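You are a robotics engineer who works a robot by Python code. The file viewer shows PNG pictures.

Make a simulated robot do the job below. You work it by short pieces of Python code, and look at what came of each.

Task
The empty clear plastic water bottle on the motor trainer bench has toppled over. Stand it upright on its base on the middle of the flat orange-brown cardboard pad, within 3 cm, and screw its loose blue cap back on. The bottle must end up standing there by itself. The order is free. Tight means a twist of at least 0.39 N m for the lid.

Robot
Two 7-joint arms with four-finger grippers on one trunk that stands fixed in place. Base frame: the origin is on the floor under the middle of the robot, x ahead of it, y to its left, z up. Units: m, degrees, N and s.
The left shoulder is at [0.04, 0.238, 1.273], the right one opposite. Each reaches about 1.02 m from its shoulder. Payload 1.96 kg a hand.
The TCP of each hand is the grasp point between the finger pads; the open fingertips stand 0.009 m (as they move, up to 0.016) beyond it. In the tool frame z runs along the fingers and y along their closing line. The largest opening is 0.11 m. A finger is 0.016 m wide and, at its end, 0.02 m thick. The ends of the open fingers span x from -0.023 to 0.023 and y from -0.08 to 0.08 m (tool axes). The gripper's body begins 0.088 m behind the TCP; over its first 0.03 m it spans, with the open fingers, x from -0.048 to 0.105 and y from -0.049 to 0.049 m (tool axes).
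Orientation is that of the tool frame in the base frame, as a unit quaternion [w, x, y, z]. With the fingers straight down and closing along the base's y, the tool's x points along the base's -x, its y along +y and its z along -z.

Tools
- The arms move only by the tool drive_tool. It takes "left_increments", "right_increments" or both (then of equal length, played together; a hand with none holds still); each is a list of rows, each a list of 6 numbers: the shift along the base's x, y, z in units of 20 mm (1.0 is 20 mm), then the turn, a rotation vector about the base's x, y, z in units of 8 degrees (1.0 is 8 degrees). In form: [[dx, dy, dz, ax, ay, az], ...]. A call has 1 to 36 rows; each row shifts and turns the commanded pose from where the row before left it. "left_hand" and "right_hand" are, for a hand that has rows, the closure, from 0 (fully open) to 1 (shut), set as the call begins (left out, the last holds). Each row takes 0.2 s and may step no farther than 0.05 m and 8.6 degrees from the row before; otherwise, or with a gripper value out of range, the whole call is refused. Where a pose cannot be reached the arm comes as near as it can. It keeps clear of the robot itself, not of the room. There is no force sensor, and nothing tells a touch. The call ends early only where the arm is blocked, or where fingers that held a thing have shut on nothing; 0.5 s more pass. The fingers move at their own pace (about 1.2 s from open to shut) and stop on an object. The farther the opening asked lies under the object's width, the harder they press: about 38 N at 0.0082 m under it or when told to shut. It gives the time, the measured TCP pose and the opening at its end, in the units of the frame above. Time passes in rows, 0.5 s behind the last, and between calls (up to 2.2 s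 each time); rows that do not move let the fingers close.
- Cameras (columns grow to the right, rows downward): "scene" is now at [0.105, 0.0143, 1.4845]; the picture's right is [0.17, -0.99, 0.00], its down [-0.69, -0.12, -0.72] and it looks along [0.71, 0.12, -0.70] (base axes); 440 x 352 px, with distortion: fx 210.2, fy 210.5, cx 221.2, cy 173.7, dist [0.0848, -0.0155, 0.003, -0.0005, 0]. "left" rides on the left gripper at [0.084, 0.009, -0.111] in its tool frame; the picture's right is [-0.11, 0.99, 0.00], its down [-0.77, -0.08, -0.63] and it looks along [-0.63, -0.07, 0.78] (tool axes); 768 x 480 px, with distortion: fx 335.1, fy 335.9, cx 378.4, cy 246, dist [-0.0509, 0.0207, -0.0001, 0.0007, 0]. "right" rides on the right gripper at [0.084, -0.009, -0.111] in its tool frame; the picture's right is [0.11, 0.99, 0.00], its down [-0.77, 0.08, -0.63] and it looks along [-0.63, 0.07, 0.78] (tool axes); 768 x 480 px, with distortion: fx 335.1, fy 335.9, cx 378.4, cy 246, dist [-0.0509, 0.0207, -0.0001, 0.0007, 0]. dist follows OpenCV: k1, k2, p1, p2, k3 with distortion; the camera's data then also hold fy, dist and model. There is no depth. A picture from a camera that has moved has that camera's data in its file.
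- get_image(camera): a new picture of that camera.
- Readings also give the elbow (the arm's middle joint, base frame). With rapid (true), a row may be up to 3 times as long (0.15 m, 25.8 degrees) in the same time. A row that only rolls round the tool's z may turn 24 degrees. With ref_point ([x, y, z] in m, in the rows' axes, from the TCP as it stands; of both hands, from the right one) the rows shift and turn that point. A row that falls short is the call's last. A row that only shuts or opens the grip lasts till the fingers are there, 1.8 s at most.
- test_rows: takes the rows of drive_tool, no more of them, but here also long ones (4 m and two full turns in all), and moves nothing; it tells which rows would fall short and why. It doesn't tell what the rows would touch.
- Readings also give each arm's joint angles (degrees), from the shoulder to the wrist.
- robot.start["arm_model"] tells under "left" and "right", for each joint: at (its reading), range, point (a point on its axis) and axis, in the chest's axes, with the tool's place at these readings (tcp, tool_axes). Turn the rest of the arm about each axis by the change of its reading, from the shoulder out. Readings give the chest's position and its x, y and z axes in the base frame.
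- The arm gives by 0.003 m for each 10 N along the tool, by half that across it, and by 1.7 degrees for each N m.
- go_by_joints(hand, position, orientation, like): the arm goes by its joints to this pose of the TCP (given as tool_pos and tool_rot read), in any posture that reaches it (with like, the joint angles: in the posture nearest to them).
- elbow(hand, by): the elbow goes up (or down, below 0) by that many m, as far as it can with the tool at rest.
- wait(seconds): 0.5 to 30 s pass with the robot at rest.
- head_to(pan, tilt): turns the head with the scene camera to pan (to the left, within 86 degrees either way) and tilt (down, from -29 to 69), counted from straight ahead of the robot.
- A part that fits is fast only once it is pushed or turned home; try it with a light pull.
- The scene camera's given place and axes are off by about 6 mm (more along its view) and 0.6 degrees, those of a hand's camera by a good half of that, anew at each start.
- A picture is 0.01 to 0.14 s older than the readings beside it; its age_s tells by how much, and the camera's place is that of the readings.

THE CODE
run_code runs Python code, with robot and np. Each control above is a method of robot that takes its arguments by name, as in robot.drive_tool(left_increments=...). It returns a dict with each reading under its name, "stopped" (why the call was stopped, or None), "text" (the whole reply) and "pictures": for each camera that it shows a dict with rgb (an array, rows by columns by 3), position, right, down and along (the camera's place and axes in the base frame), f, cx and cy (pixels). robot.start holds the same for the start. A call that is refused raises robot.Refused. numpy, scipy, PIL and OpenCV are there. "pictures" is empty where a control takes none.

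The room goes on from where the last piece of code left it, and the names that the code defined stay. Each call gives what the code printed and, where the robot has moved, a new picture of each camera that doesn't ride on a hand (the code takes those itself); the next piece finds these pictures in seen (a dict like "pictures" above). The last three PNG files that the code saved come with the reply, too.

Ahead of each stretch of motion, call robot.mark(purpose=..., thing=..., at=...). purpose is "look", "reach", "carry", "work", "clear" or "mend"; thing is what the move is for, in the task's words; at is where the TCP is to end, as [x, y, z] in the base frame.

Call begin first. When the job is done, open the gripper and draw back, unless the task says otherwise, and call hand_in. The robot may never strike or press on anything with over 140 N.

Request:
begin()

```text
The code runs in /workdir/runs/start0.
t: 0.0
left_tool_pos: [0.4615, 0.2561, 1.2397]
left_tool_rot: [-0.001, -0.11, 0.994, -0.002]
left_opening: 0.1099
left_joint angles: [108.1, 50.9, -81.2, 119.0, -115.8, 130.6, -143.1]
left_elbow: [0.3253, 0.5617, 1.3711]
right_tool_pos: [0.3521, -0.1015, 1.2672]
right_tool_rot: [0.0, -0.108, 0.994, 0.001]
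right_opening: 0.1101
right_joint angles: [115.7, 31.4, -78.2, 129.4, -95.6, 115.9, -129.4]
right_elbow: [0.3952, -0.4392, 1.4492]
chest position: [0.0, 0.0001, 1.2737]
chest axes: [[1.0, 0.0, 0.0], [0.0, 1.0, 0.0], [0.0, 0.0, 1.0]]
head pan, tilt: [9.6, 44.2]
at 0 s; pictures: scene
```

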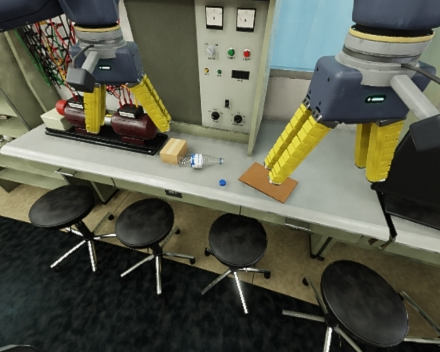

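```python
from PIL import Image
import json
print(robot.start.keys())
print({k:v for k,v in robot.start.items() if k not in('pictures',)})
ims={}
for c in ['scene','left','right']:
    r=robot.get_image(camera=c)
    p=r['pictures'][c]; ims[c]=p
    print(c,{k:v for k,v in p.items() if k!='rgb'})
    im=Image.fromarray(p['rgb'])
    if c=='scene': im=im.resize((1320,1056),Image.LANCZOS)
    im.save(c+'.png')
```

```text
dict_keys(['stopped', 'text', 't', 'left_tool_pos', 'left_tool_rot', 'left_opening', 'left_joint angles', 'left_elbow', 'right_tool_pos', 'right_tool_rot', 'right_opening', 'right_joint angles', 'right_elbow', 'chest position', 'chest axes', 'head pan, tilt', 'pictures', 'arm_model'])
{'stopped': None, 'text': 't: 0.0\nleft_tool_pos: [0.4615, 0.2561, 1.2397]\nleft_tool_rot: [-0.001, -0.11, 0.994, -0.002]\nleft_opening: 0.1099\nleft_joint angles: [108.1, 50.9, -81.2, 119.0, -115.8, 130.6, -143.1]\nleft_elbow: [0.3253, 0.5617, 1.3711]\nright_tool_pos: [0.3521, -0.1015, 1.2672]\nright_tool_rot: [0.0, -0.108, 0.994, 0.001]\nright_opening: 0.1101\nright_joint angles: [115.7, 31.4, -78.2, 129.4, -95.6, 115.9, -129.4]\nright_elbow: [0.3952, -0.4392, 1.4492]\nchest position: [0.0, 0.0001, 1.2737]\nchest axes: [[1.0, 0.0, 0.0], [0.0, 1.0, 0.0], [0.0, 0.0, 1.0]]\nhead pan, tilt: [9.6, 44.2]', 't': 0.0, 'left_tool_pos': [0.4615, 0.2561, 1.2397], 'left_tool_rot': [-0.001, -0.11, 0.994, -0.002], 'left_opening': 0.1099, 'left_joint angles': [108.1, 50.9, -81.2, 119.0, -115.8, 130.6, -143.1], 'left_elbow': [0.3253, 0.5617, 1.3711], 'right_tool_pos': [0.3521, -0.1015, 1.2672], 'right_tool_rot': [0.0, -0.108, 0.994, 0.001], 'right_opening': 0.1101, 'right_joint angles': [115.7, 31.4, -78.2, 129.4, -95.6, 115.9, -129.4], 'right_elbow': [0.3952, -0.4392, 1.4492], 'chest position':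 [0.0, 0.0001, 1.2737], 'chest axes': [[1.0, 0.0, 0.0], [0.0, 1.0, 0.0], [0.0, 0.0, 1.0]], 'head pan, tilt': [9.6, 44.2], 'arm_model': {'left': {'at': [108.06, 50.85, -81.24, 118.96, -115.8, 130.63, -143.08], 'range': [[-66.0, 170.0], [-23.0, 147.0], [-147.0, 147.0], [2.0, 144.0], [-164.0, 164.0], [-164.0, 164.0], [-172.0, 172.0]], 'point': [[0.04, 0.1611, 0.0], [0.04, 0.2383, 0.0], [0.1197, 0.3413, 0.026], [0.3281, 0.5609, 0.0993], [0.39, 0.472, 0.1374], [0.4614, 0.2568, 0.1934], [0.4614, 0.2567, 0.1384]], 'axis': [[0.0, -1.0, 0.0], [-0.3101, 0.0, 0.9507], [-0.6002, -0.7755, -0.1957], [0.4187, -0.0961, -0.903], [-0.3057, 0.9214, -0.2398], [0.356, 0.7906, 0.4983], [0.0007, 0.0021, 1.0]], 'slides': [False, False, False, False, False, False, False], 'tcp': [0.4613, 0.2563, -0.0344], 'tool_axes': [[-0.9756, -0.2194, 0.0012], [-0.2194, 0.9756, -0.0019], [-0.0007, -0.0021, -1.0]]}, 'right': {'at': [115.65, 31.4, -78.23, 129.36, -95.62, 115.86, -129.41], 'range': [[-66.0, 170.0], [-23.0, 147.0], [-147.0, 147.0], [2.0, 144.0], [-164.0, 164.0], [-164.0, 164.0], [-172.0, 172.0]], 'point': [[0.04, -0.1611, 0.0], [0.04, -0.2383, 0.0], [0.1421, -0.3075, 0.0491], [0.3928, -0.4412, 0.1769], [0.3982, -0.3297, 0.2035], [0.3513, -0.1016, 0.2218], [0.3512, -0.1016, 0.1668]], 'axis': [[0.0, -1.0, 0.0], [0.4329, 0.0, -0.9015], [0.7694, -0.521, 0.3695], [-0.5196, -0.1741, 0.8365], [-0.2008, 0.9765, 0.0786], [-0.772, 0.3936, -0.4991], [-0.0007, 0.0015, -1.0]], 'slides': [False, False, False, False, False, False, False], 'tcp': [0.3511, -0.1013, -0.006], 'tool_axes': [[-0.9766, -0.2152, 0.0003], [-0.2152, 0.9766, 0.0016], [-0.0007, 0.0015, -1.0]]}}}
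scene {'position': array([0.105 , 0.0143, 1.4845]), 'right': array([ 0.1659, -0.9861,  0.    ]), 'down': array([-0.6869, -0.1156, -0.7175]), 'along': array([ 0.7075,  0.1191, -0.6966]), 'f': 210.2, 'cx': 221.2, 'cy': 173.7, 'fy': 210.5, 'dist': array([ 0.0848, -0.0155,  0.003 , -0.0005,  0.    ]), 'model': 'radial', 'age_s': 0.045}
left {'position': array([0.3769, 0.2471, 1.3492]), 'right': array([-0.1145,  0.9934, -0.0013]), 'down': array([0.772 , 0.0898, 0.6292]), 'along': array([ 0.6251,  0.071 , -0.7772]), 'f': 335.1, 'cx': 378.4, 'cy': 246.0, 'fy': 335.9, 'dist': array([-0.0509,  0.0207, -0.0001,  0.0007,  0.    ]), 'model': 'radial', 'age_s': 0.041}
right {'position': array([ 0.2703, -0.1274,  1.3784]), 'right': array([-0.3199,  0.9475,  0.0034]), 'down': array([0.7368, 0.2465, 0.6295]), 'along': array([ 0.5956,  0.2039, -0.777 ]), 'f': 335.1, 'cx': 378.4, 'cy': 246.0, 'fy': 335.9, 'dist': array([-0.0509,  0.0207, -0.0001,  0.0007,  0.    ]), 'model': 'radial', 'age_s': 0.054}
at 0 s; pictures: scene.png, left.png, right.png
```

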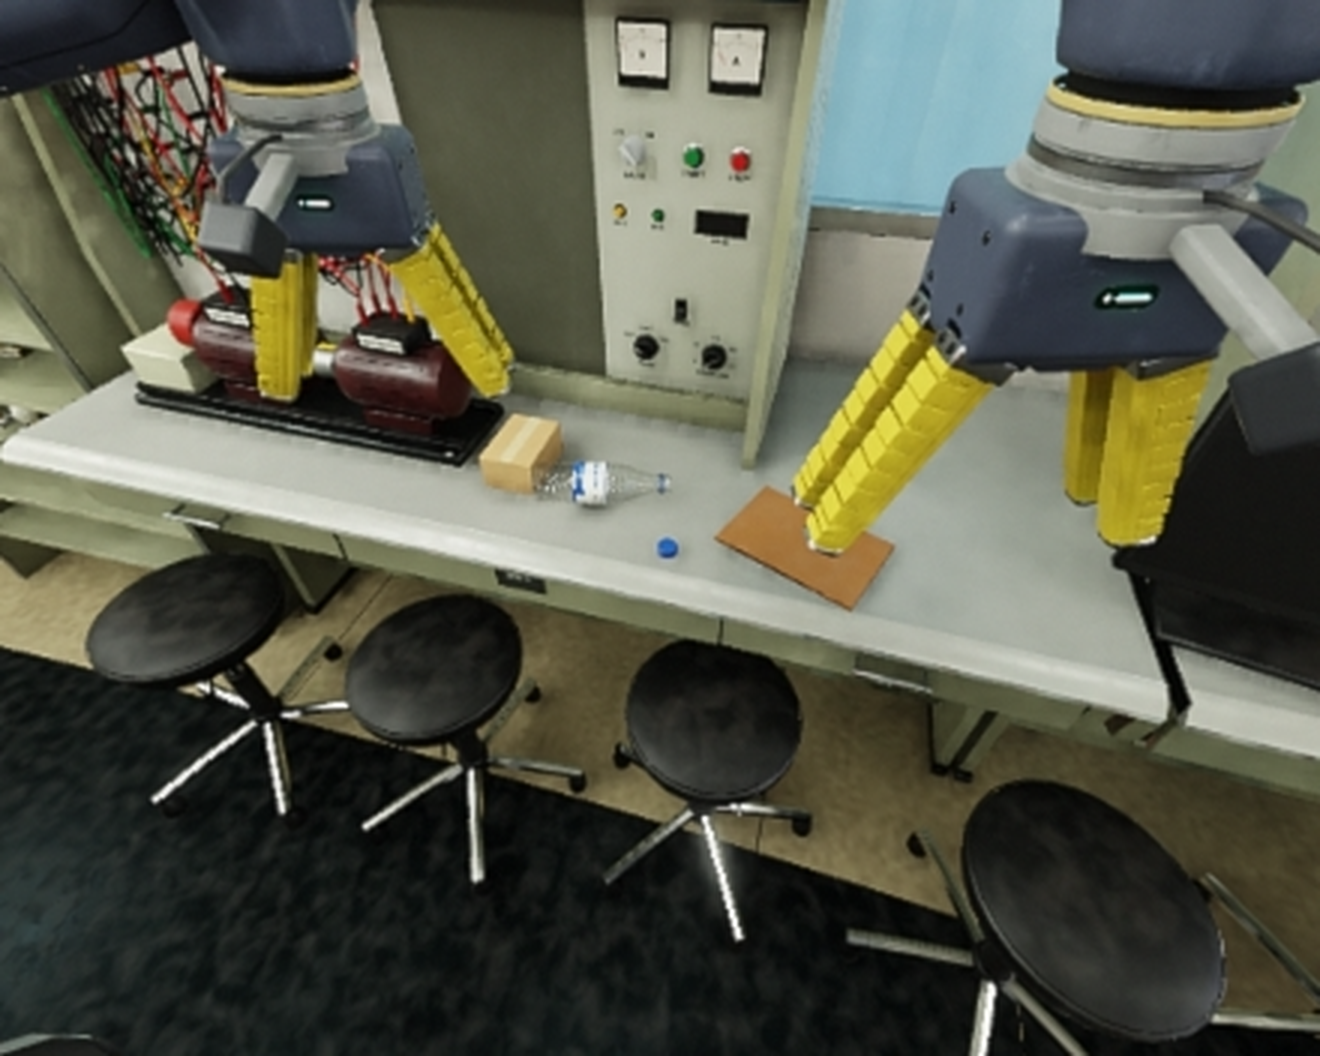

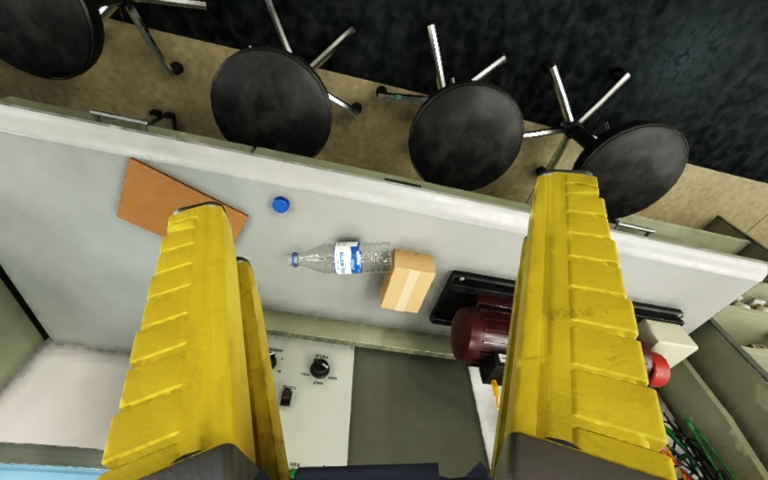

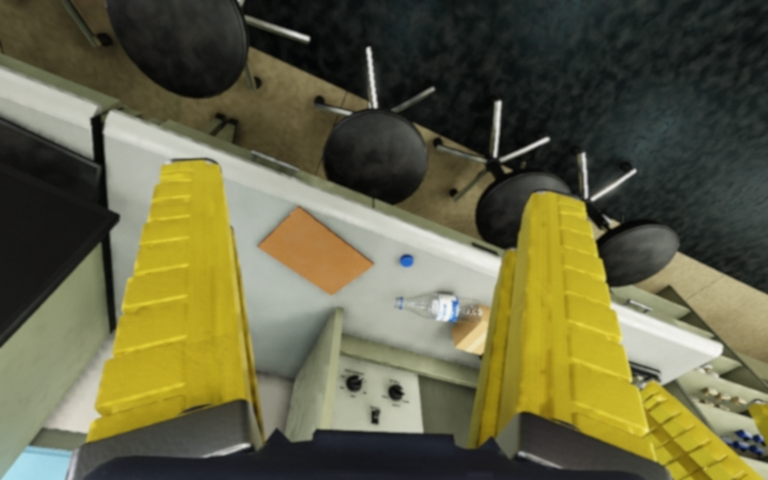

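```python
import cv2
from scipy.spatial.transform import Rotation as Rot
def K(p): return np.array([[p['f'],0,p['cx']],[0,p['fy'],p['cy']],[0,0,1.]])
def Rc(p): return np.array([p['right'],p['down'],p['along']]).T
def ray(p,u,v):
    x=cv2.undistortPoints(np.array([[[u,v]]],float),K(p),np.array(p['dist']),None,None,None) if False else cv2.undistortPointsIter(np.array([[[u,v]]],float),K(p),np.array(p['dist'],float),None,None,(3,50,1e-9))
    d=Rc(p)@np.array([x[0,0,0],x[0,0,1],1]); return np.array(p['position']),d/np.linalg.norm(d)
def proj(p,X):
    X=np.atleast_2d(X).astype(float)
    Xc=(X-p['position'])@Rc(p)
    return cv2.projectPoints(Xc,np.zeros(3),np.zeros(3),K(p),np.array(p['dist'],float))[0][:,0]
def onz(p,u,v,z):
    o,d=ray(p,u,v); return o+d*(z-o[2])/d[2]
def tri(obs):
    A=np.zeros((3,3));b=np.zeros(3)
    for p,u,v in obs:
        o,d=ray(p,u,v);M=np.eye(3)-np.outer(d,d);A+=M;b+=M@o
    X=np.linalg.solve(A,b)
    return X,[np.round(proj(p,X)[0]-[u,v],1) for p,u,v in obs]
def crop(p,x0,y0,x1,y1,s,name,pts=None,grid=10):
    im=cv2.resize(p['rgb'][y0:y1,x0:x1],None,fx=s,fy=s,interpolation=cv2.INTER_CUBIC).copy()
    if grid:
        for x in range((x0//grid+1)*grid,x1,grid):
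            X=int((x-x0+.5)*s);cv2.line(im,(X,0),(X,8),(255,0,0),1);cv2.putText(im,str(x),(X-12,20),0,.35,(255,0,0),1)
        for y in range((y0//grid+1)*grid,y1,grid):
            Y=int((y-y0+.5)*s);cv2.line(im,(0,Y),(8,Y),(255,0,0),1);cv2.putText(im,str(y),(10,Y+4),0,.35,(255,0,0),1)
    if pts is not None:
        for u,v in pts: cv2.circle(im,(int((u-x0+.5)*s),int((v-y0+.5)*s)),1,(255,0,255),-1)
    Image.fromarray(im).save(name)
np.set_printoptions(precision=4,suppress=True)
crop(ims['left'],260,185,450,325,6,'a.png')
crop(ims['right'],250,195,500,360,5,'b.png')
crop(ims['scene'],150,125,310,215,8,'c.png')
```

```text
at 0 s; pictures: a.png, b.png, c.png
```

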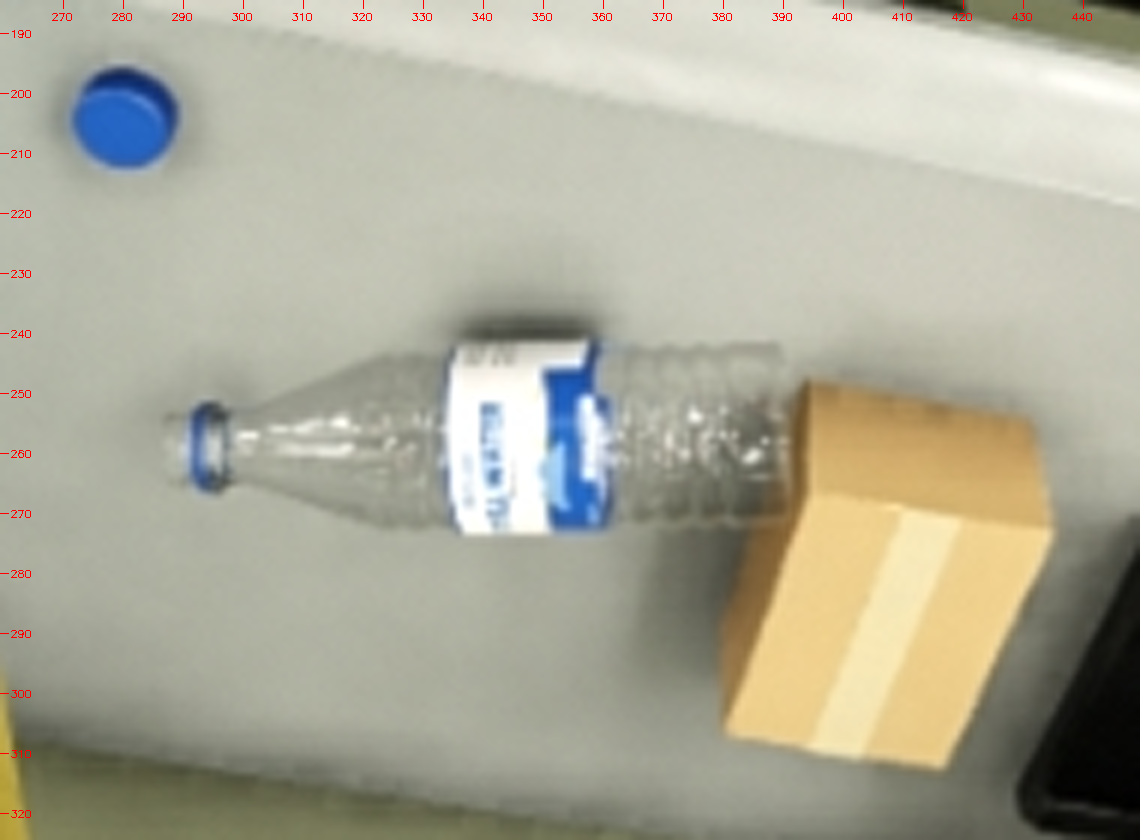

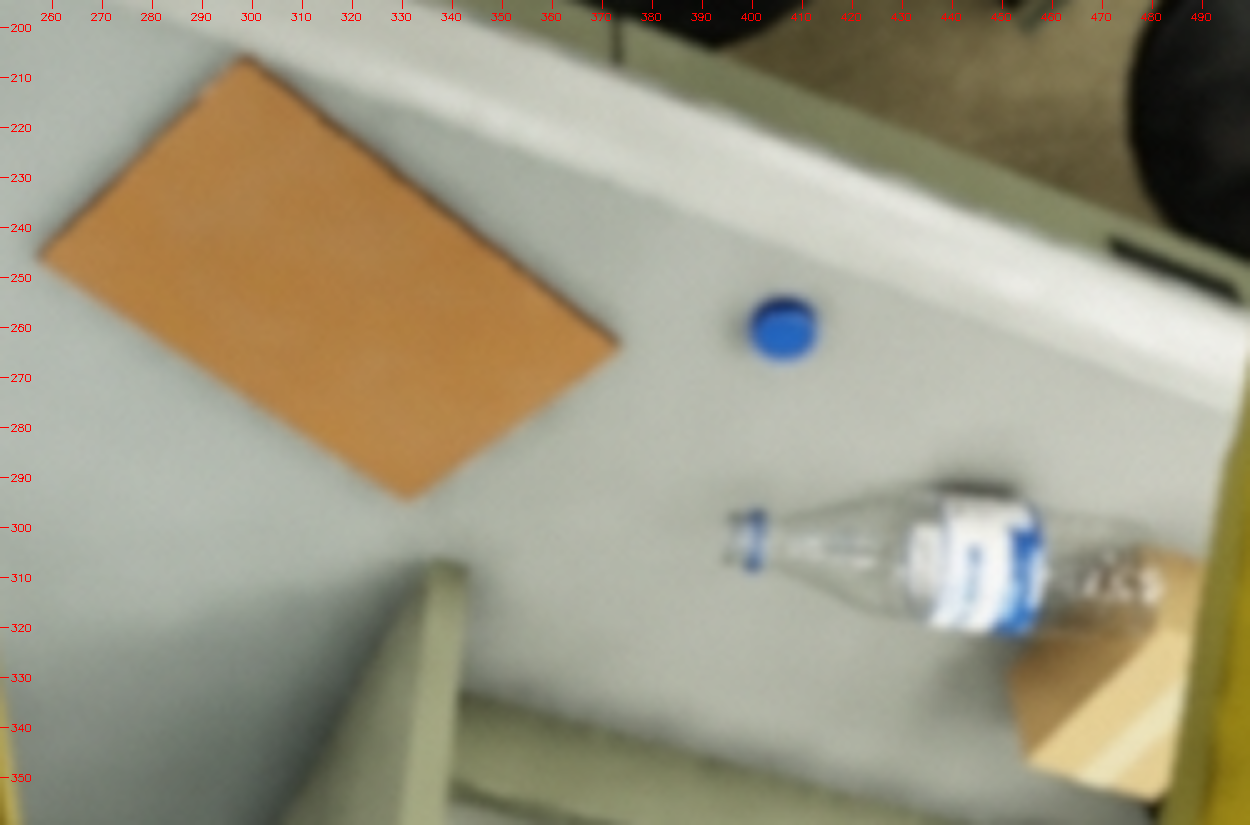

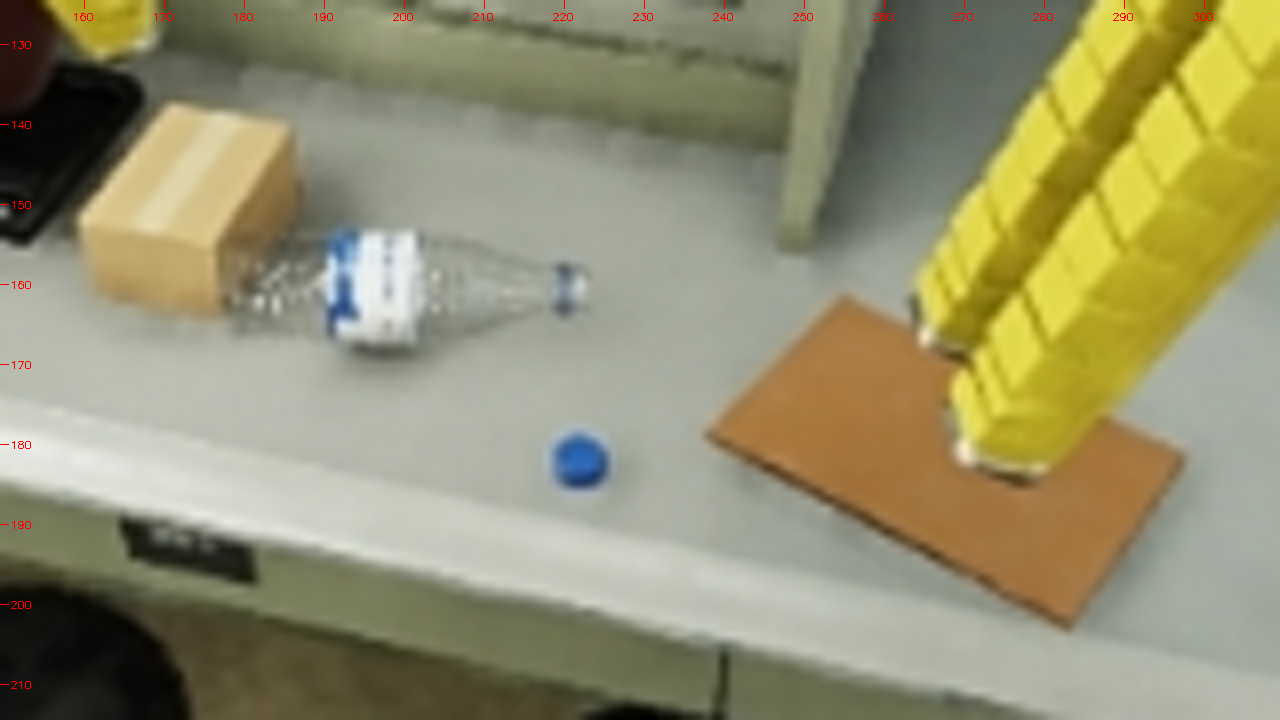

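```python
S,L,R=ims['scene'],ims['left'],ims['right']
crop(L,105,145,265,250,7,'a.png')
print('cap top',tri([(S,222,181.5),(L,280,205.7),(R,406.3,261.3)]))
print('ring',tri([(S,220.2,160.6),(L,293.7,259),(R,400.7,302.7)]))
print('padA',tri([(S,237.7,178.7),(R,374,263.8),(L,248,216)]))
print('padB',tri([(S,283.3,203),(R,298.7,206),(L,130,158)]))
print('padC',tri([(S,297.8,181.3),(R,257,246),(L,117,216)]))
print('padD',tri([(S,255,161.2),(R,331.3,295)]))
print('label',tri([(S,196.3,160.5),(L,347.5,257),(R,445,307.5)]))
print('box top near right',tri([(S,176.3,155.3),(L,393.7,266.5),(R,483.5,320.5)]))
print('box top far right',tri([(S,185.8,139.8),(L,380.5,307),(R,455.3,347.3)]))
print('box top near left',tri([(S,159.3,152.5),(L,435.2,272.5)]))
print('box top far left',tri([(S,170.7,137.3),(L,417,312.5)]))
print('box bot near right',tri([(S,177.5,164),(L,394.3,247.7)]))
print('panel foot',tri([(S,249,155.8),(R,339.5,307)]))
```

```text
cap top (array([0.7316, 0.1047, 0.8139]), [array([2.6, 1.4]), array([ 2.1, -0.1]), array([3.1, 3.1])])
ring (array([0.8398, 0.1311, 0.8393]), [array([2.4, 1.3]), array([ 2.1, -0.1]), array([2.9, 2.8])])
padA (array([0.7656, 0.039 , 0.8091]), [array([2.6, 1.3]), array([3.2, 2.9]), array([ 1.9, -0.1])])
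padB (array([ 0.6633, -0.1536,  0.8104]), [array([2.8, 0.9]), array([3.7, 2.8]), array([ 1.8, -0.6])])
padC (array([ 0.7915, -0.2208,  0.8138]), [array([2.8, 1. ]), array([4.2, 2.5]), array([ 1.3, -0. ])])
padD (array([ 0.9841, -0.0245,  0.7338]), [array([0.2, 1.3]), array([0.1, 2.5])])
label (array([0.8206, 0.2403, 0.8404]), [array([2.6, 1.3]), array([ 2.6, -0.1]), array([2.8, 2.7])])
box top near right (array([0.8086, 0.331 , 0.8685]), [array([2.1, 1.4]), array([ 2.5, -0.7]), array([1.9, 3.1])])
box top far right (array([0.9337, 0.3208, 0.8663]), [array([2.4, 1.6]), array([2.5, 0.1]), array([2.4, 3.1])])
box top near left (array([0.771 , 0.395 , 0.9158]), [array([ 0.4, -0.4]), array([ 0.9, -1.2])])
box top far left (array([0.8725, 0.3793, 0.9257]), [array([ 0.1, -0.1]), array([ 0.2, -0.3])])
box bot near right (array([0.7682, 0.3224, 0.8616]), [array([ 0.2, -0.2]), array([ 0.4, -0.6])])
panel foot (array([1.0334, 0.0112, 0.7274]), [array([0.1, 1.2]), array([0. , 2.2])])
at 0 s; pictures: a.png
```

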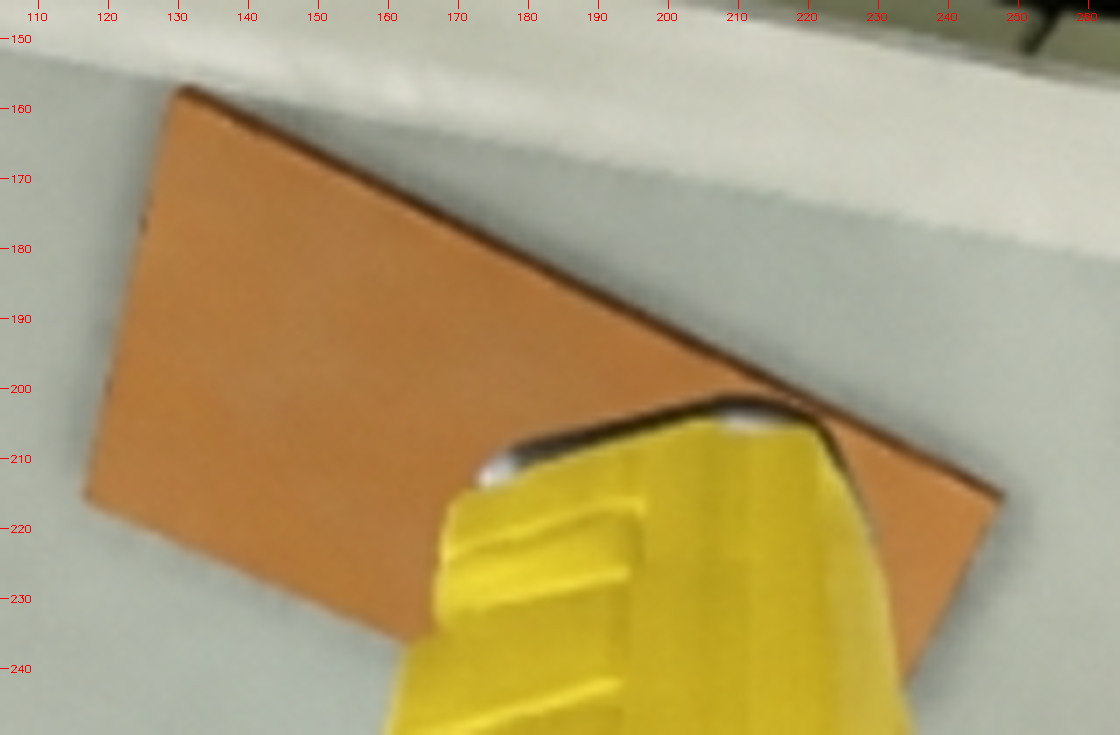

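```python
from scipy.optimize import least_squares
def q2R(q): return Rot.from_quat([q[1],q[2],q[3],q[0]])
def R2q(R):
    q=R.as_quat(); return [q[3],q[0],q[1],q[2]]
views={'S0':('scene',S),'L0':('left',L),'R0':('right',R)}
obs={'cap':{'S0':(222,181.5),'L0':(280,205.7),'R0':(406.3,261.3)},
'ring':{'S0':(220.2,160.6),'L0':(293.7,259),'R0':(400.7,302.7)},
'padA':{'S0':(237.7,178.7),'R0':(374,263.8),'L0':(247.8,215.8)},
'padB':{'S0':(283.3,202.8),'R0':(298.5,206.3),'L0':(129.5,157.8)},
'padC':{'S0':(297.8,181.3),'R0':(257,246),'L0':(116.3,215.8)},
'padD':{'S0':(255,161.2),'R0':(331.3,295)},
'boxNR':{'S0':(176.3,155.3),'L0':(393.7,266.5),'R0':(483.5,320.5)},
'boxFR':{'S0':(185.8,139.8),'L0':(380.5,307),'R0':(455.3,347.3)},
'boxNL':{'S0':(159.3,152.5),'L0':(435.2,272.5)},
'boxFL':{'S0':(170.7,137.3),'L0':(417,312.5)},
'boxNRb':{'S0':(177.5,164),'L0':(394.3,247.7)},
'foot':{'S0':(249,155.8),'R0':(339.5,307)},
'label':{'S0':(196.3,160.5),'L0':(347.5,257),'R0':(445,307.5)},
}
def orth(M):
    U,_,Vt=np.linalg.svd(M);return U@Vt
def corr(p,c):
    R0=orth(Rc(p)); R1=R0@Rot.from_rotvec(c[3:]).as_matrix()
    q=dict(p); q['position']=p['position']+R0@c[:3]; q['right'],q['down'],q['along']=R1.T; return q
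cal={c:np.zeros(6) for c in['scene','left','right']}
def BA(sig=0.5,verbose=True):
    names=[n for n in obs if len(obs[n])>1]
    X0=[tri([(views[v][1],*uv) for v,uv in obs[n].items()])[0] for n in names]
    cams=['scene','left','right']
    pr=np.array([.004,.004,.007]+[np.radians(.45)]*3+([.002,.002,.004]+[np.radians(.27)]*3)*2)
    def f(x):
        cs={c:x[6*i:6*i+6] for i,c in enumerate(cams)}
        V={v:corr(p,cs[c]) for v,(c,p) in views.items()}
        r=[x[:18]/pr]
        for i,n in enumerate(names):
            for v,uv in obs[n].items(): r.append((proj(V[v],x[18+3*i:21+3*i])[0]-uv)/sig)
        return np.concatenate(r)
    s=least_squares(f,np.r_[np.zeros(18),np.ravel(X0)],x_scale=.01)
    C=np.linalg.inv(s.jac.T@s.jac); sd=np.sqrt(np.diag(C))
    for i,c in enumerate(cams):
        cal[c]=s.x[6*i:6*i+6]; print(c,cal[c][:3]*1e3,np.degrees(cal[c][3:]),'sd',sd[6*i:6*i+3]*1e3,np.degrees(sd[6*i+3:6*i+6]))
    P={}
    for i,n in enumerate(names):
        P[n]=s.x[18+3*i:21+3*i]
        if verbose: print(n,P[n],np.round(sd[18+3*i:21+3*i]*1e3,1),{v:tuple(np.round(proj(corr(views[v][1],cal[views[v][0]]),P[n])[0]-uv,1).tolist()) for v,uv in obs[n].items()})
    return P
P=BA()
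Sc=corr(S,cal['scene'])
ft=onz(Sc,249,155.8,0.805);print(ft)
pts=proj(Sc,[[ft[0],ft[1],z] for z in np.arange(.805,1.4,.02)])
crop(S,150,0,330,215,5,'a.png',pts)
import inspect
print([m for m in dir(robot) if not m.startswith('_')])
```

```text
scene [ 3.3963  1.1513 -2.8522] [-0.3736  0.7065 -0.2364] sd [3.527  3.4954 4.3632] [0.2415 0.24   0.2381]
left [ 0.3382 -0.5769  0.8426] [ 0.0566  0.0568 -0.0866] sd [1.9541 1.8555 3.5796] [0.222  0.2566 0.183 ]
right [0.386  0.9304 0.08  ] [-0.2492  0.1292  0.2188] sd [1.9332 1.8564 3.4521] [0.2011 0.2435 0.1981]
cap [0.7341 0.1007 0.8092] [6.6 2.8 8.5] {'S0': (0.2, 0.2), 'L0': (0.0, -0.0), 'R0': (0.0, 0.1)}
ring [0.843  0.1272 0.835 ] [8.5 3.  8.7] {'S0': (0.1, 0.0), 'L0': (0.0, 0.0), 'R0': (0.0, -0.0)}
padA [0.7683 0.0343 0.8042] [7.2 2.9 8.7] {'S0': (0.1, 0.1), 'R0': (0.1, -0.0), 'L0': (-0.0, 0.1)}
padB [ 0.6663 -0.1597  0.8057] [6.1 4.  8.8] {'S0': (-0.1, -0.3), 'R0': (-0.1, -0.0), 'L0': (0.0, -0.1)}
padC [ 0.7964 -0.2288  0.8069] [8.4 5.1 9.6] {'S0': (0.1, 0.1), 'R0': (0.1, -0.1), 'L0': (-0.0, 0.1)}
padD [ 0.8967 -0.036   0.8097] [17.   3.7 15.6] {'S0': (0.0, 0.0), 'R0': (-0.0, 0.0)}
boxNR [0.8082 0.327  0.8683] [8.9 4.6 9.2] {'S0': (-0.4, -0.3), 'L0': (0.0, -0.4), 'R0': (-0.3, 0.3)}
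boxFR [0.9347 0.3167 0.864 ] [11.7  4.9  9.9] {'S0': (0.2, 0.2), 'L0': (0.0, 0.1), 'R0': (0.1, 0.0)}
boxNL [0.8266 0.4148 0.856 ] [14.5  7.7 15.2] {'S0': (0.0, -0.0), 'L0': (0.0, -0.0)}
boxFL [0.9474 0.4002 0.8606] [19.5  7.9 16.2] {'S0': (-0.0, 0.0), 'L0': (-0.0, 0.0)}
boxNRb [0.8121 0.3307 0.8073] [11.7  5.2 13.7] {'S0': (-0.3, 0.3), 'L0': (-0.1, 0.1)}
foot [ 0.9397 -0.0043  0.8049] [18.3  3.9 16. ] {'S0': (-0.0, -0.1), 'R0': (0.0, -0.1)}
label [0.8221 0.2363 0.838 ] [8.6 3.6 9.1] {'S0': (0.3, -0.1), 'L0': (0.0, 0.1), 'R0': (0.1, -0.2)}
[ 0.9388 -0.0044  0.805 ]
['Refused', 'start']
at 0 s; pictures: a.png
```

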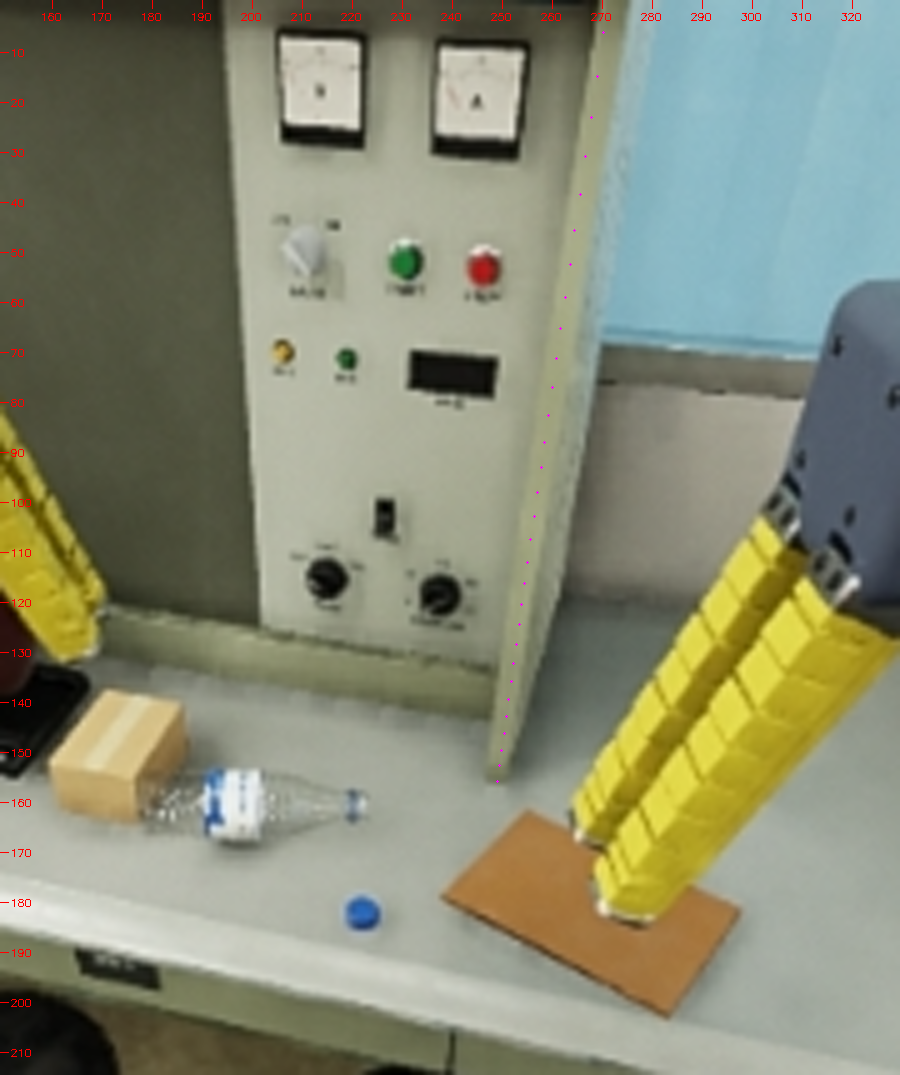

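```python
from scipy.interpolate import PchipInterpolator, CubicSpline
from scipy.spatial.transform import RotationSpline, Slerp
AM=robot.start['arm_model']; CH=np.array(robot.start['chest position'])
def fk(h,q):
    m=AM[h]; T=np.eye(4); pts=[]
    for i in range(7):
        p=np.array(m['point'][i]);a=np.array(m['axis'][i]);a=a/np.linalg.norm(a)
        pts.append((T@np.r_[p,1])[:3]+CH)
        Rr=Rot.from_rotvec(a*np.radians(q[i]-m['at'][i])).as_matrix()
        Ti=np.eye(4);Ti[:3,:3]=Rr;Ti[:3,3]=p-Rr@p;T=T@Ti
    return (T@np.r_[m['tcp'],1])[:3]+CH, Rot.from_matrix(T[:3,:3]@orth(np.array(m['tool_axes']).T)),np.array(pts)
def ik(h,p,Rr,q0,w=.002):
    rg=np.array(AM[h]['range']);q0=np.clip(q0,rg[:,0]+.01,rg[:,1]-.01)
    def f(q):
        a,b,_=fk(h,q); return np.r_[(a-p)*100,(b*Rr.inv()).as_rotvec()*30,(q-q0)*w]
    s=least_squares(f,q0,bounds=(rg[:,0],rg[:,1])); return s.x,np.linalg.norm(s.fun[:6])
def Rz(d): return Rot.from_euler('z',d,degrees=True)
DOWN=Rot.from_matrix(np.diag([-1,1,-1.]))
def down(yaw): return Rz(yaw)*DOWN
st=dict(robot.start)
def pose(h): return np.array(st[h+'_tool_pos']),q2R(st[h+'_tool_rot'])
def path(wps,n,ts=None):
    ps=np.array([w[0] for w in wps],float); Rs=Rot.concatenate([w[1] for w in wps])
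    if ts is None:
        d=[max(np.linalg.norm(ps[i+1]-ps[i])/.04,np.degrees((Rs[i+1]*Rs[i].inv()).magnitude())/8,1e-3) for i in range(len(wps)-1)]
        ts=np.r_[0,np.cumsum(d)]/sum(d)
    u=np.linspace(0,1,n+1); a=.25; v=1/(1-a)
    s=np.where(u<a,v*u*u/(2*a),np.where(u>1-a,1-v*(1-u)**2/(2*a),v*(u-a/2))); s=np.clip(s,0,1)*ts[-1]
    return PchipInterpolator(ts,ps)(s),Slerp(ts,Rs)(s)
def rows(pp):
    ps,Rs=pp
    return [np.r_[(ps[i+1]-ps[i])/.02,np.degrees((Rs[i+1]*Rs[i].inv()).as_rotvec())/8].tolist() for i in range(len(ps)-1)]
def sim(h,pp,q=None,show=4):
    q=np.array(st[h+'_joint angles'] if q is None else q,float)
    for i in range(len(pp[0])):
        q,e=ik(h,pp[0][i],pp[1][i],q)
        if i%show==0 or i==len(pp[0])-1: print(i,np.round(q),round(e,3),'elbow',np.round(fk(h,q)[2][3],3))
    return q
def mx(r):
    r=np.array(r);return np.linalg.norm(r[:,:3],axis=1).max()*.02,np.linalg.norm(r[:,3:],axis=1).max()*8
def drive(**k):
    r=robot.drive_tool(**k); st.update(r); print(r['text']); return r
pp=path([pose('right'),([.734,.1,.92],down(20)),([.734,.1,.82],down(20))],20)
q=sim('right',pp); print(robot.test_rows(right_increments=rows(pp))['text'])
pp2=path([([.734,.1,.82],down(20)),([.72,-.05,1.0],down(20)),([.782,-.097,1.03],down(20))],12)
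q=sim('right',pp2,q)
for yaw in range(60,-330,-30):
    q,e=ik('right',np.array([.782,-.097,1.03]),down(yaw),q);print(yaw,np.round(q),round(e,3))
print('left')
G=down(100)
def side(az,tilt=0):
    z=np.array([np.cos(np.radians(az))*np.cos(np.radians(tilt)),np.sin(np.radians(az))*np.cos(np.radians(tilt)),-np.sin(np.radians(tilt))])
    y=np.cross(z,[0,0,1.]);y/=np.linalg.norm(y);return Rot.from_matrix(np.array([np.cross(y,z),y,z]).T)
pp=path([pose('left'),([.822,.236,.95],G),([.822,.236,.83],G)],18)
q=sim('left',pp)
for az in(-70,-50,-35):
    pp2=path([([.822,.236,.83],G),([.81,.2,.95],G),([.782,-.097,.95],side(az)),([.782,-.097,.9],side(az))],18)
    sim('left',pp2,q);print(az,robot.test_rows(left_increments=rows(pp)+rows(pp2))['text'])
```

```text
0 [ 116.   31.  -78.  129.  -96.  116. -130.] 0.0 elbow [ 0.393 -0.442  1.45 ]
4 [ 113.   26.  -86.  116. -102.  114. -139.] 0.0 elbow [ 0.419 -0.4    1.438]
8 [ 105.   11.  -96.   84. -109.  107. -157.] 0.0 elbow [ 0.467 -0.287  1.383]
12 [ 100.   -6. -117.   51.  -90.   89. -172.] 0.33 elbow [ 0.473 -0.161  1.333]
16 [  88.  -11. -122.   40.  -90.   77. -172.] 2.307 elbow [ 0.468 -0.125  1.238]
20 [  81.  -13. -124.   35.  -90.   72. -172.] 2.977 elbow [ 0.457 -0.112  1.187]
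right hand would fall short: row 13, 14, 15, 16, 17, 18, 19, 20 (row 13: joint 7 at its end (1 is at the shoulder); short by 0.036 m and 1.0 degrees; no clear posture reaches the last pose from here; it does with the tool turned by [27.0, -13.0, 0.0] degrees about the base axes)
0 [  81.  -13. -124.   35.  -90.   72. -172.] 2.977 elbow [ 0.457 -0.112  1.187]
4 [  90.   -4. -122.   50.  -90.   77. -172.] 0.894 elbow [ 0.48  -0.18   1.259]
8 [ 101.    8. -122.   65.  -90.   80. -172.] 0.885 elbow [ 0.477 -0.274  1.339]
12 [ 103.   11. -124.   63.  -90.   77. -172.] 4.887 elbow [ 0.472 -0.296  1.357]
60 [ 115.    8. -144.   87.  -90.   44. -172.] 13.426
30 [ 106.   12. -127.   70.  -90.   70. -172.] 7.191
0 [  99.    7. -120.   46.  -90.   90. -172.] 0.55
-30 [  98.    6. -120.   43.  -89.   92. -145.] 0.0
-60 [  98.    6. -120.   43.  -89.   92. -115.] 0.001
-90 [  98.    6. -120.   43.  -89.   91.  -85.] 0.001
-120 [  98.    6. -121.   43.  -89.   91.  -55.] 0.001
-150 [  98.    6. -121.   43.  -89.   91.  -25.] 0.001
-180 [  98.    5. -121.   43.  -89.   91.    5.] 0.001
-210 [  99.    5. -121.   43.  -89.   91.   35.] 0.001
-240 [  99.    5. -121.   43.  -89.   91.   65.] 0.001
-270 [  99.    5. -121.   43.  -89.   91.   95.] 0.001
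-300 [  99.    5. -121.   43.  -88.   91.  125.] 0.001
left
0 [ 108.   51.  -81.  119. -116.  131. -143.] 0.0 elbow [0.328 0.561 1.373]
4 [ 104.   44.  -85.  103. -122.  128. -138.] 0.0 elbow [0.368 0.525 1.358]
8 [  93.   29.  -86.   66. -130.  119. -124.] 0.0 elbow [0.444 0.421 1.299]
12 [  84.   11.  -81.   26. -133.  106. -107.] 0.0 elbow [0.478 0.292 1.23 ]
16 [  75.    4.  -79.   10. -129.   90. -101.] 1.375 elbow [0.47  0.237 1.165]
18 [  74.    4.  -80.   10. -128.   87. -100.] 1.805 elbow [0.467 0.237 1.154]
0 [  74.    4.  -80.   10. -128.   87. -100.] 1.805 elbow [0.467 0.237 1.154]
4 [  80.    9.  -82.   24. -131.  101.  -96.] 0.001 elbow [0.476 0.273 1.201]
8 [  71.   18.  -63.   51. -122.   88.  -78.] 0.0 elbow [0.451 0.345 1.145]
12 [  53.    9.  -41.   57. -109.   63.  -78.] 0.0 elbow [0.406 0.286 1.027]
16 [  46.   -2.  -23.   42.  -89.   62. -113.] 0.0 elbow [0.376 0.208 0.986]
18 [  47.   -4.  -22.   34.  -87.   65. -120.] 0.0 elbow [0.382 0.198 0.994]
-70 left hand would fall short: row 14, 15, 16, 17, 18, 19, 20, 21 (row 14: the arm is stretched; short by 0.009 m and 0.0 degrees; another posture of the arm reaches the last pose)
0 [  74.    4.  -80.   10. -128.   87. -100.] 1.805 elbow [0.467 0.237 1.154]
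4 [  80.    9.  -82.   25. -131.  101.  -96.] 0.001 elbow [0.476 0.274 1.202]
8 [  68.   20.  -62.   60. -128.   84.  -65.] 0.0 elbow [0.441 0.362 1.13 ]
12 [  47.   11.  -41.   72. -129.   50.  -48.] 0.0 elbow [0.377 0.299 0.992]
16 [ 35.  -3. -24.  63. -97.  32. -86.] 0.0 elbow [0.315 0.205 0.927]
18 [ 34.  -4. -22.  58. -92.  34. -96.] 0.0 elbow [0.312 0.194 0.926]
-50 left hand would fall short: row 14, 15, 16, 17, 18, 19, 20, 21 (row 14: the arm is stretched; short by 0.009 m and 0.0 degrees; another posture of the arm reaches the last pose)
0 [  74.    4.  -80.   10. -128.   87. -100.] 1.805 elbow [0.467 0.237 1.154]
4 [  80.    9.  -82.   25. -131.  101.  -95.] 0.001 elbow [0.476 0.276 1.203]
8 [  67.   21.  -62.   65. -133.   81.  -56.] 0.0 elbow [0.435 0.37  1.121]
12 [  44.   10.  -42.   78. -152.   47.  -26.] 0.0 elbow [0.361 0.29  0.972]
16 [  32.   -1.  -34.   70. -148.    9.  -19.] 0.0 elbow [0.3   0.212 0.915]
18 [  33.    0.  -38.   65. -144.    3.  -17.] 0.0 elbow [0.305 0.219 0.918]
-35 left hand would fall short: row 14, 15, 16, 17, 18, 19, 20, 21 (row 14: the arm is stretched; short by 0.009 m and 0.0 degrees; another posture of the arm reaches the last pose)
at 0 s; pictures: scene
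```

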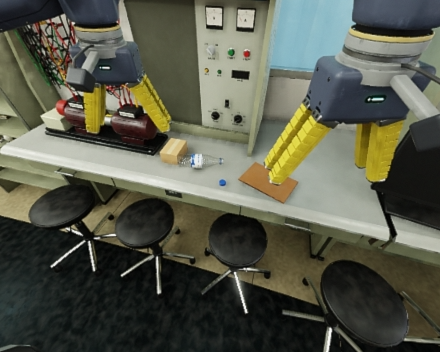

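```python
def lean(az,t): # fingers point toward azimuth az by t degrees
    return Rot.from_rotvec(np.radians(t)*np.array([np.sin(np.radians(az)),-np.cos(np.radians(az)),0]))
print((lean(26,10)*down(0)).as_matrix()[:,2])
for yaw in(-15,-30,-64):
  for t in(2,3,4,5,7):
    Rr=lean(26,t)*down(yaw)
    pp=path([pose('right'),([.728,.097,.92],Rr),([.734,.1,.817],Rr)],20)
    print(yaw,t,robot.test_rows(right_increments=rows(pp))['text'][:230])
sim('right',pp)
for t in(4,6,8,10,12):
    Rr=lean(10,t)*down(100)
    pp=path([pose('left'),([.80,.236,.95],Rr),([.822,.236,.83],Rr)],20)
    print(t,robot.test_rows(left_increments=rows(pp))['text'][:230])
```

```text
[ 0.1561  0.0761 -0.9848]
-15 2 right hand would fall short: row 18, 19, 20 (row 18: the arm is stretched; short by 0.006 m and 0.0 degrees; no clear posture reaches the last pose from here; it does with the tool turned by [15.0, -26.0, 0.0] degrees about the ba
-15 3 right hand would fall short: row 19, 20 (row 19: joint 2 at its end (1 is at the shoulder); short by 0.008 m and 0.0 degrees; no clear posture reaches the last pose from here; it does with the tool turned by [15.0, -26.0, 0.0] deg
-15 4 every row is in reach
-15 5 every row is in reach
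-15 7 every row is in reach
-30 2 right hand would fall short: row 18, 19, 20 (row 18: the arm is stretched; short by 0.006 m and 0.0 degrees; no clear posture reaches the last pose from here; it does with the tool turned by [26.0, -15.0, 1.0] degrees about the ba
-30 3 right hand would fall short: row 19 (row 19: the arm is stretched; short by 0.008 m and 0.0 degrees; no clear posture reaches the last pose from here; it does with the tool turned by [26.0, -15.0, 1.0] degrees about the base axes)
-30 4 every row is in reach
-30 5 every row is in reach
-30 7 every row is in reach
-64 2 right hand would fall short: row 18, 19, 20 (row 18: joint 2 at its end (1 is at the shoulder); short by 0.006 m and 0.0 degrees; no clear posture reaches the last pose from here; it does with the tool turned by [13.0, -27.0, 0.0]
-64 3 right hand would fall short: row 19, 20 (row 19: the arm is stretched; short by 0.007 m and 0.0 degrees; no clear posture reaches the last pose from here; it does with the tool turned by [13.0, -27.0, 0.0] degrees about the base a
-64 4 every row is in reach
-64 5 every row is in reach
-64 7 every row is in reach
0 [ 116.   31.  -78.  129.  -96.  116. -130.] 0.0 elbow [ 0.393 -0.442  1.45 ]
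4 [ 112.   26.  -85.  118. -103.  114. -127.] 0.0 elbow [ 0.419 -0.406  1.432]
8 [ 102.   14.  -92.   90. -114.  107. -117.] 0.0 elbow [ 0.468 -0.31   1.365]
12 [  90.    2.  -94.   63. -121.   98. -103.] 0.0 elbow [ 0.483 -0.219  1.273]
16 [  78.   -7.  -93.   42. -126.   87.  -91.] 0.0 elbow [ 0.465 -0.152  1.18 ]
20 [  72.  -13.  -93.   28. -125.   81.  -96.] 0.0 elbow [ 0.442 -0.11   1.138]
4 left hand would fall short: row 19 (row 19: the arm is stretched; short by 0.013 m and 0.0 degrees; no clear posture reaches the last pose from here; it does with the tool turned by [5.0, -30.0, 0.0] degrees about the base axes)
6 every row is in reach
8 every row is in reach
10 every row is in reach
12 every row is in reach
at 0 s; pictures: scene
```

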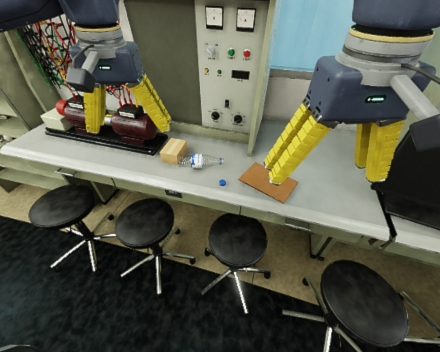

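```python
Rcap=lean(26,5)*down(-20)
robot.mark(purpose='reach',thing='blue cap',at=[.734,.1,.817])
pp=path([pose('right'),([.68,.07,.99],Rcap),([.728,.097,.89],Rcap)],20)
rr=rows(pp);print(mx(rr),robot.test_rows(right_increments=rr)['text'])
r=drive(right_increments=rr,right_hand=.5)
print(R2q(Rcap),r['pictures'].keys())
poses={}
def snap(c,name,save=True):
    r=robot.get_image(camera=c);p=r['pictures'][c];views[name]=(c,p)
    poses[name]={h:pose(h) for h in('left','right')}
    if save: Image.fromarray(p['rgb']).resize((p['rgb'].shape[1]*2,p['rgb'].shape[0]*2),Image.LANCZOS).save(name+'.png')
    return p
R1=snap('right','R1');L1=snap('left','L1')
```

```text
(np.float64(0.04048540608633612), np.float64(2.723679986913899)) every row is in reach
t: 4.5
left_tool_pos: [0.4614, 0.2562, 1.2397]
left_tool_rot: [-0.001, -0.11, 0.994, -0.002]
left_opening: 0.1099
left_joint angles: [108.1, 50.8, -81.3, 119.0, -115.8, 130.6, -143.1]
left_elbow: [0.3253, 0.5617, 1.3711]
right_tool_pos: [0.7276, 0.0971, 0.8892]
right_tool_rot: [0.034, 0.172, 0.984, 0.023]
right_opening: 0.0556
right_joint angles: [80.0, -8.1, -99.3, 40.4, -117.9, 86.9, -135.7]
right_elbow: [0.4658, -0.1468, 1.1962]
right joints allow a turn about the tool's z of: [320.0, -30.0]
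chest position: [0.0, 0.0001, 1.2737]
chest axes: [[1.0, 0.0, 0.0], [0.0, 1.0, 0.0], [0.0, 0.0, 1.0]]
head pan, tilt: [9.6, 44.2]
[np.float64(0.03528882566278068), np.float64(0.1734829030790772), np.float64(0.9838704342468718), np.float64(0.025638832607377128)] dict_keys([])
at 4 s; pictures: scene, R1.png, L1.png
```

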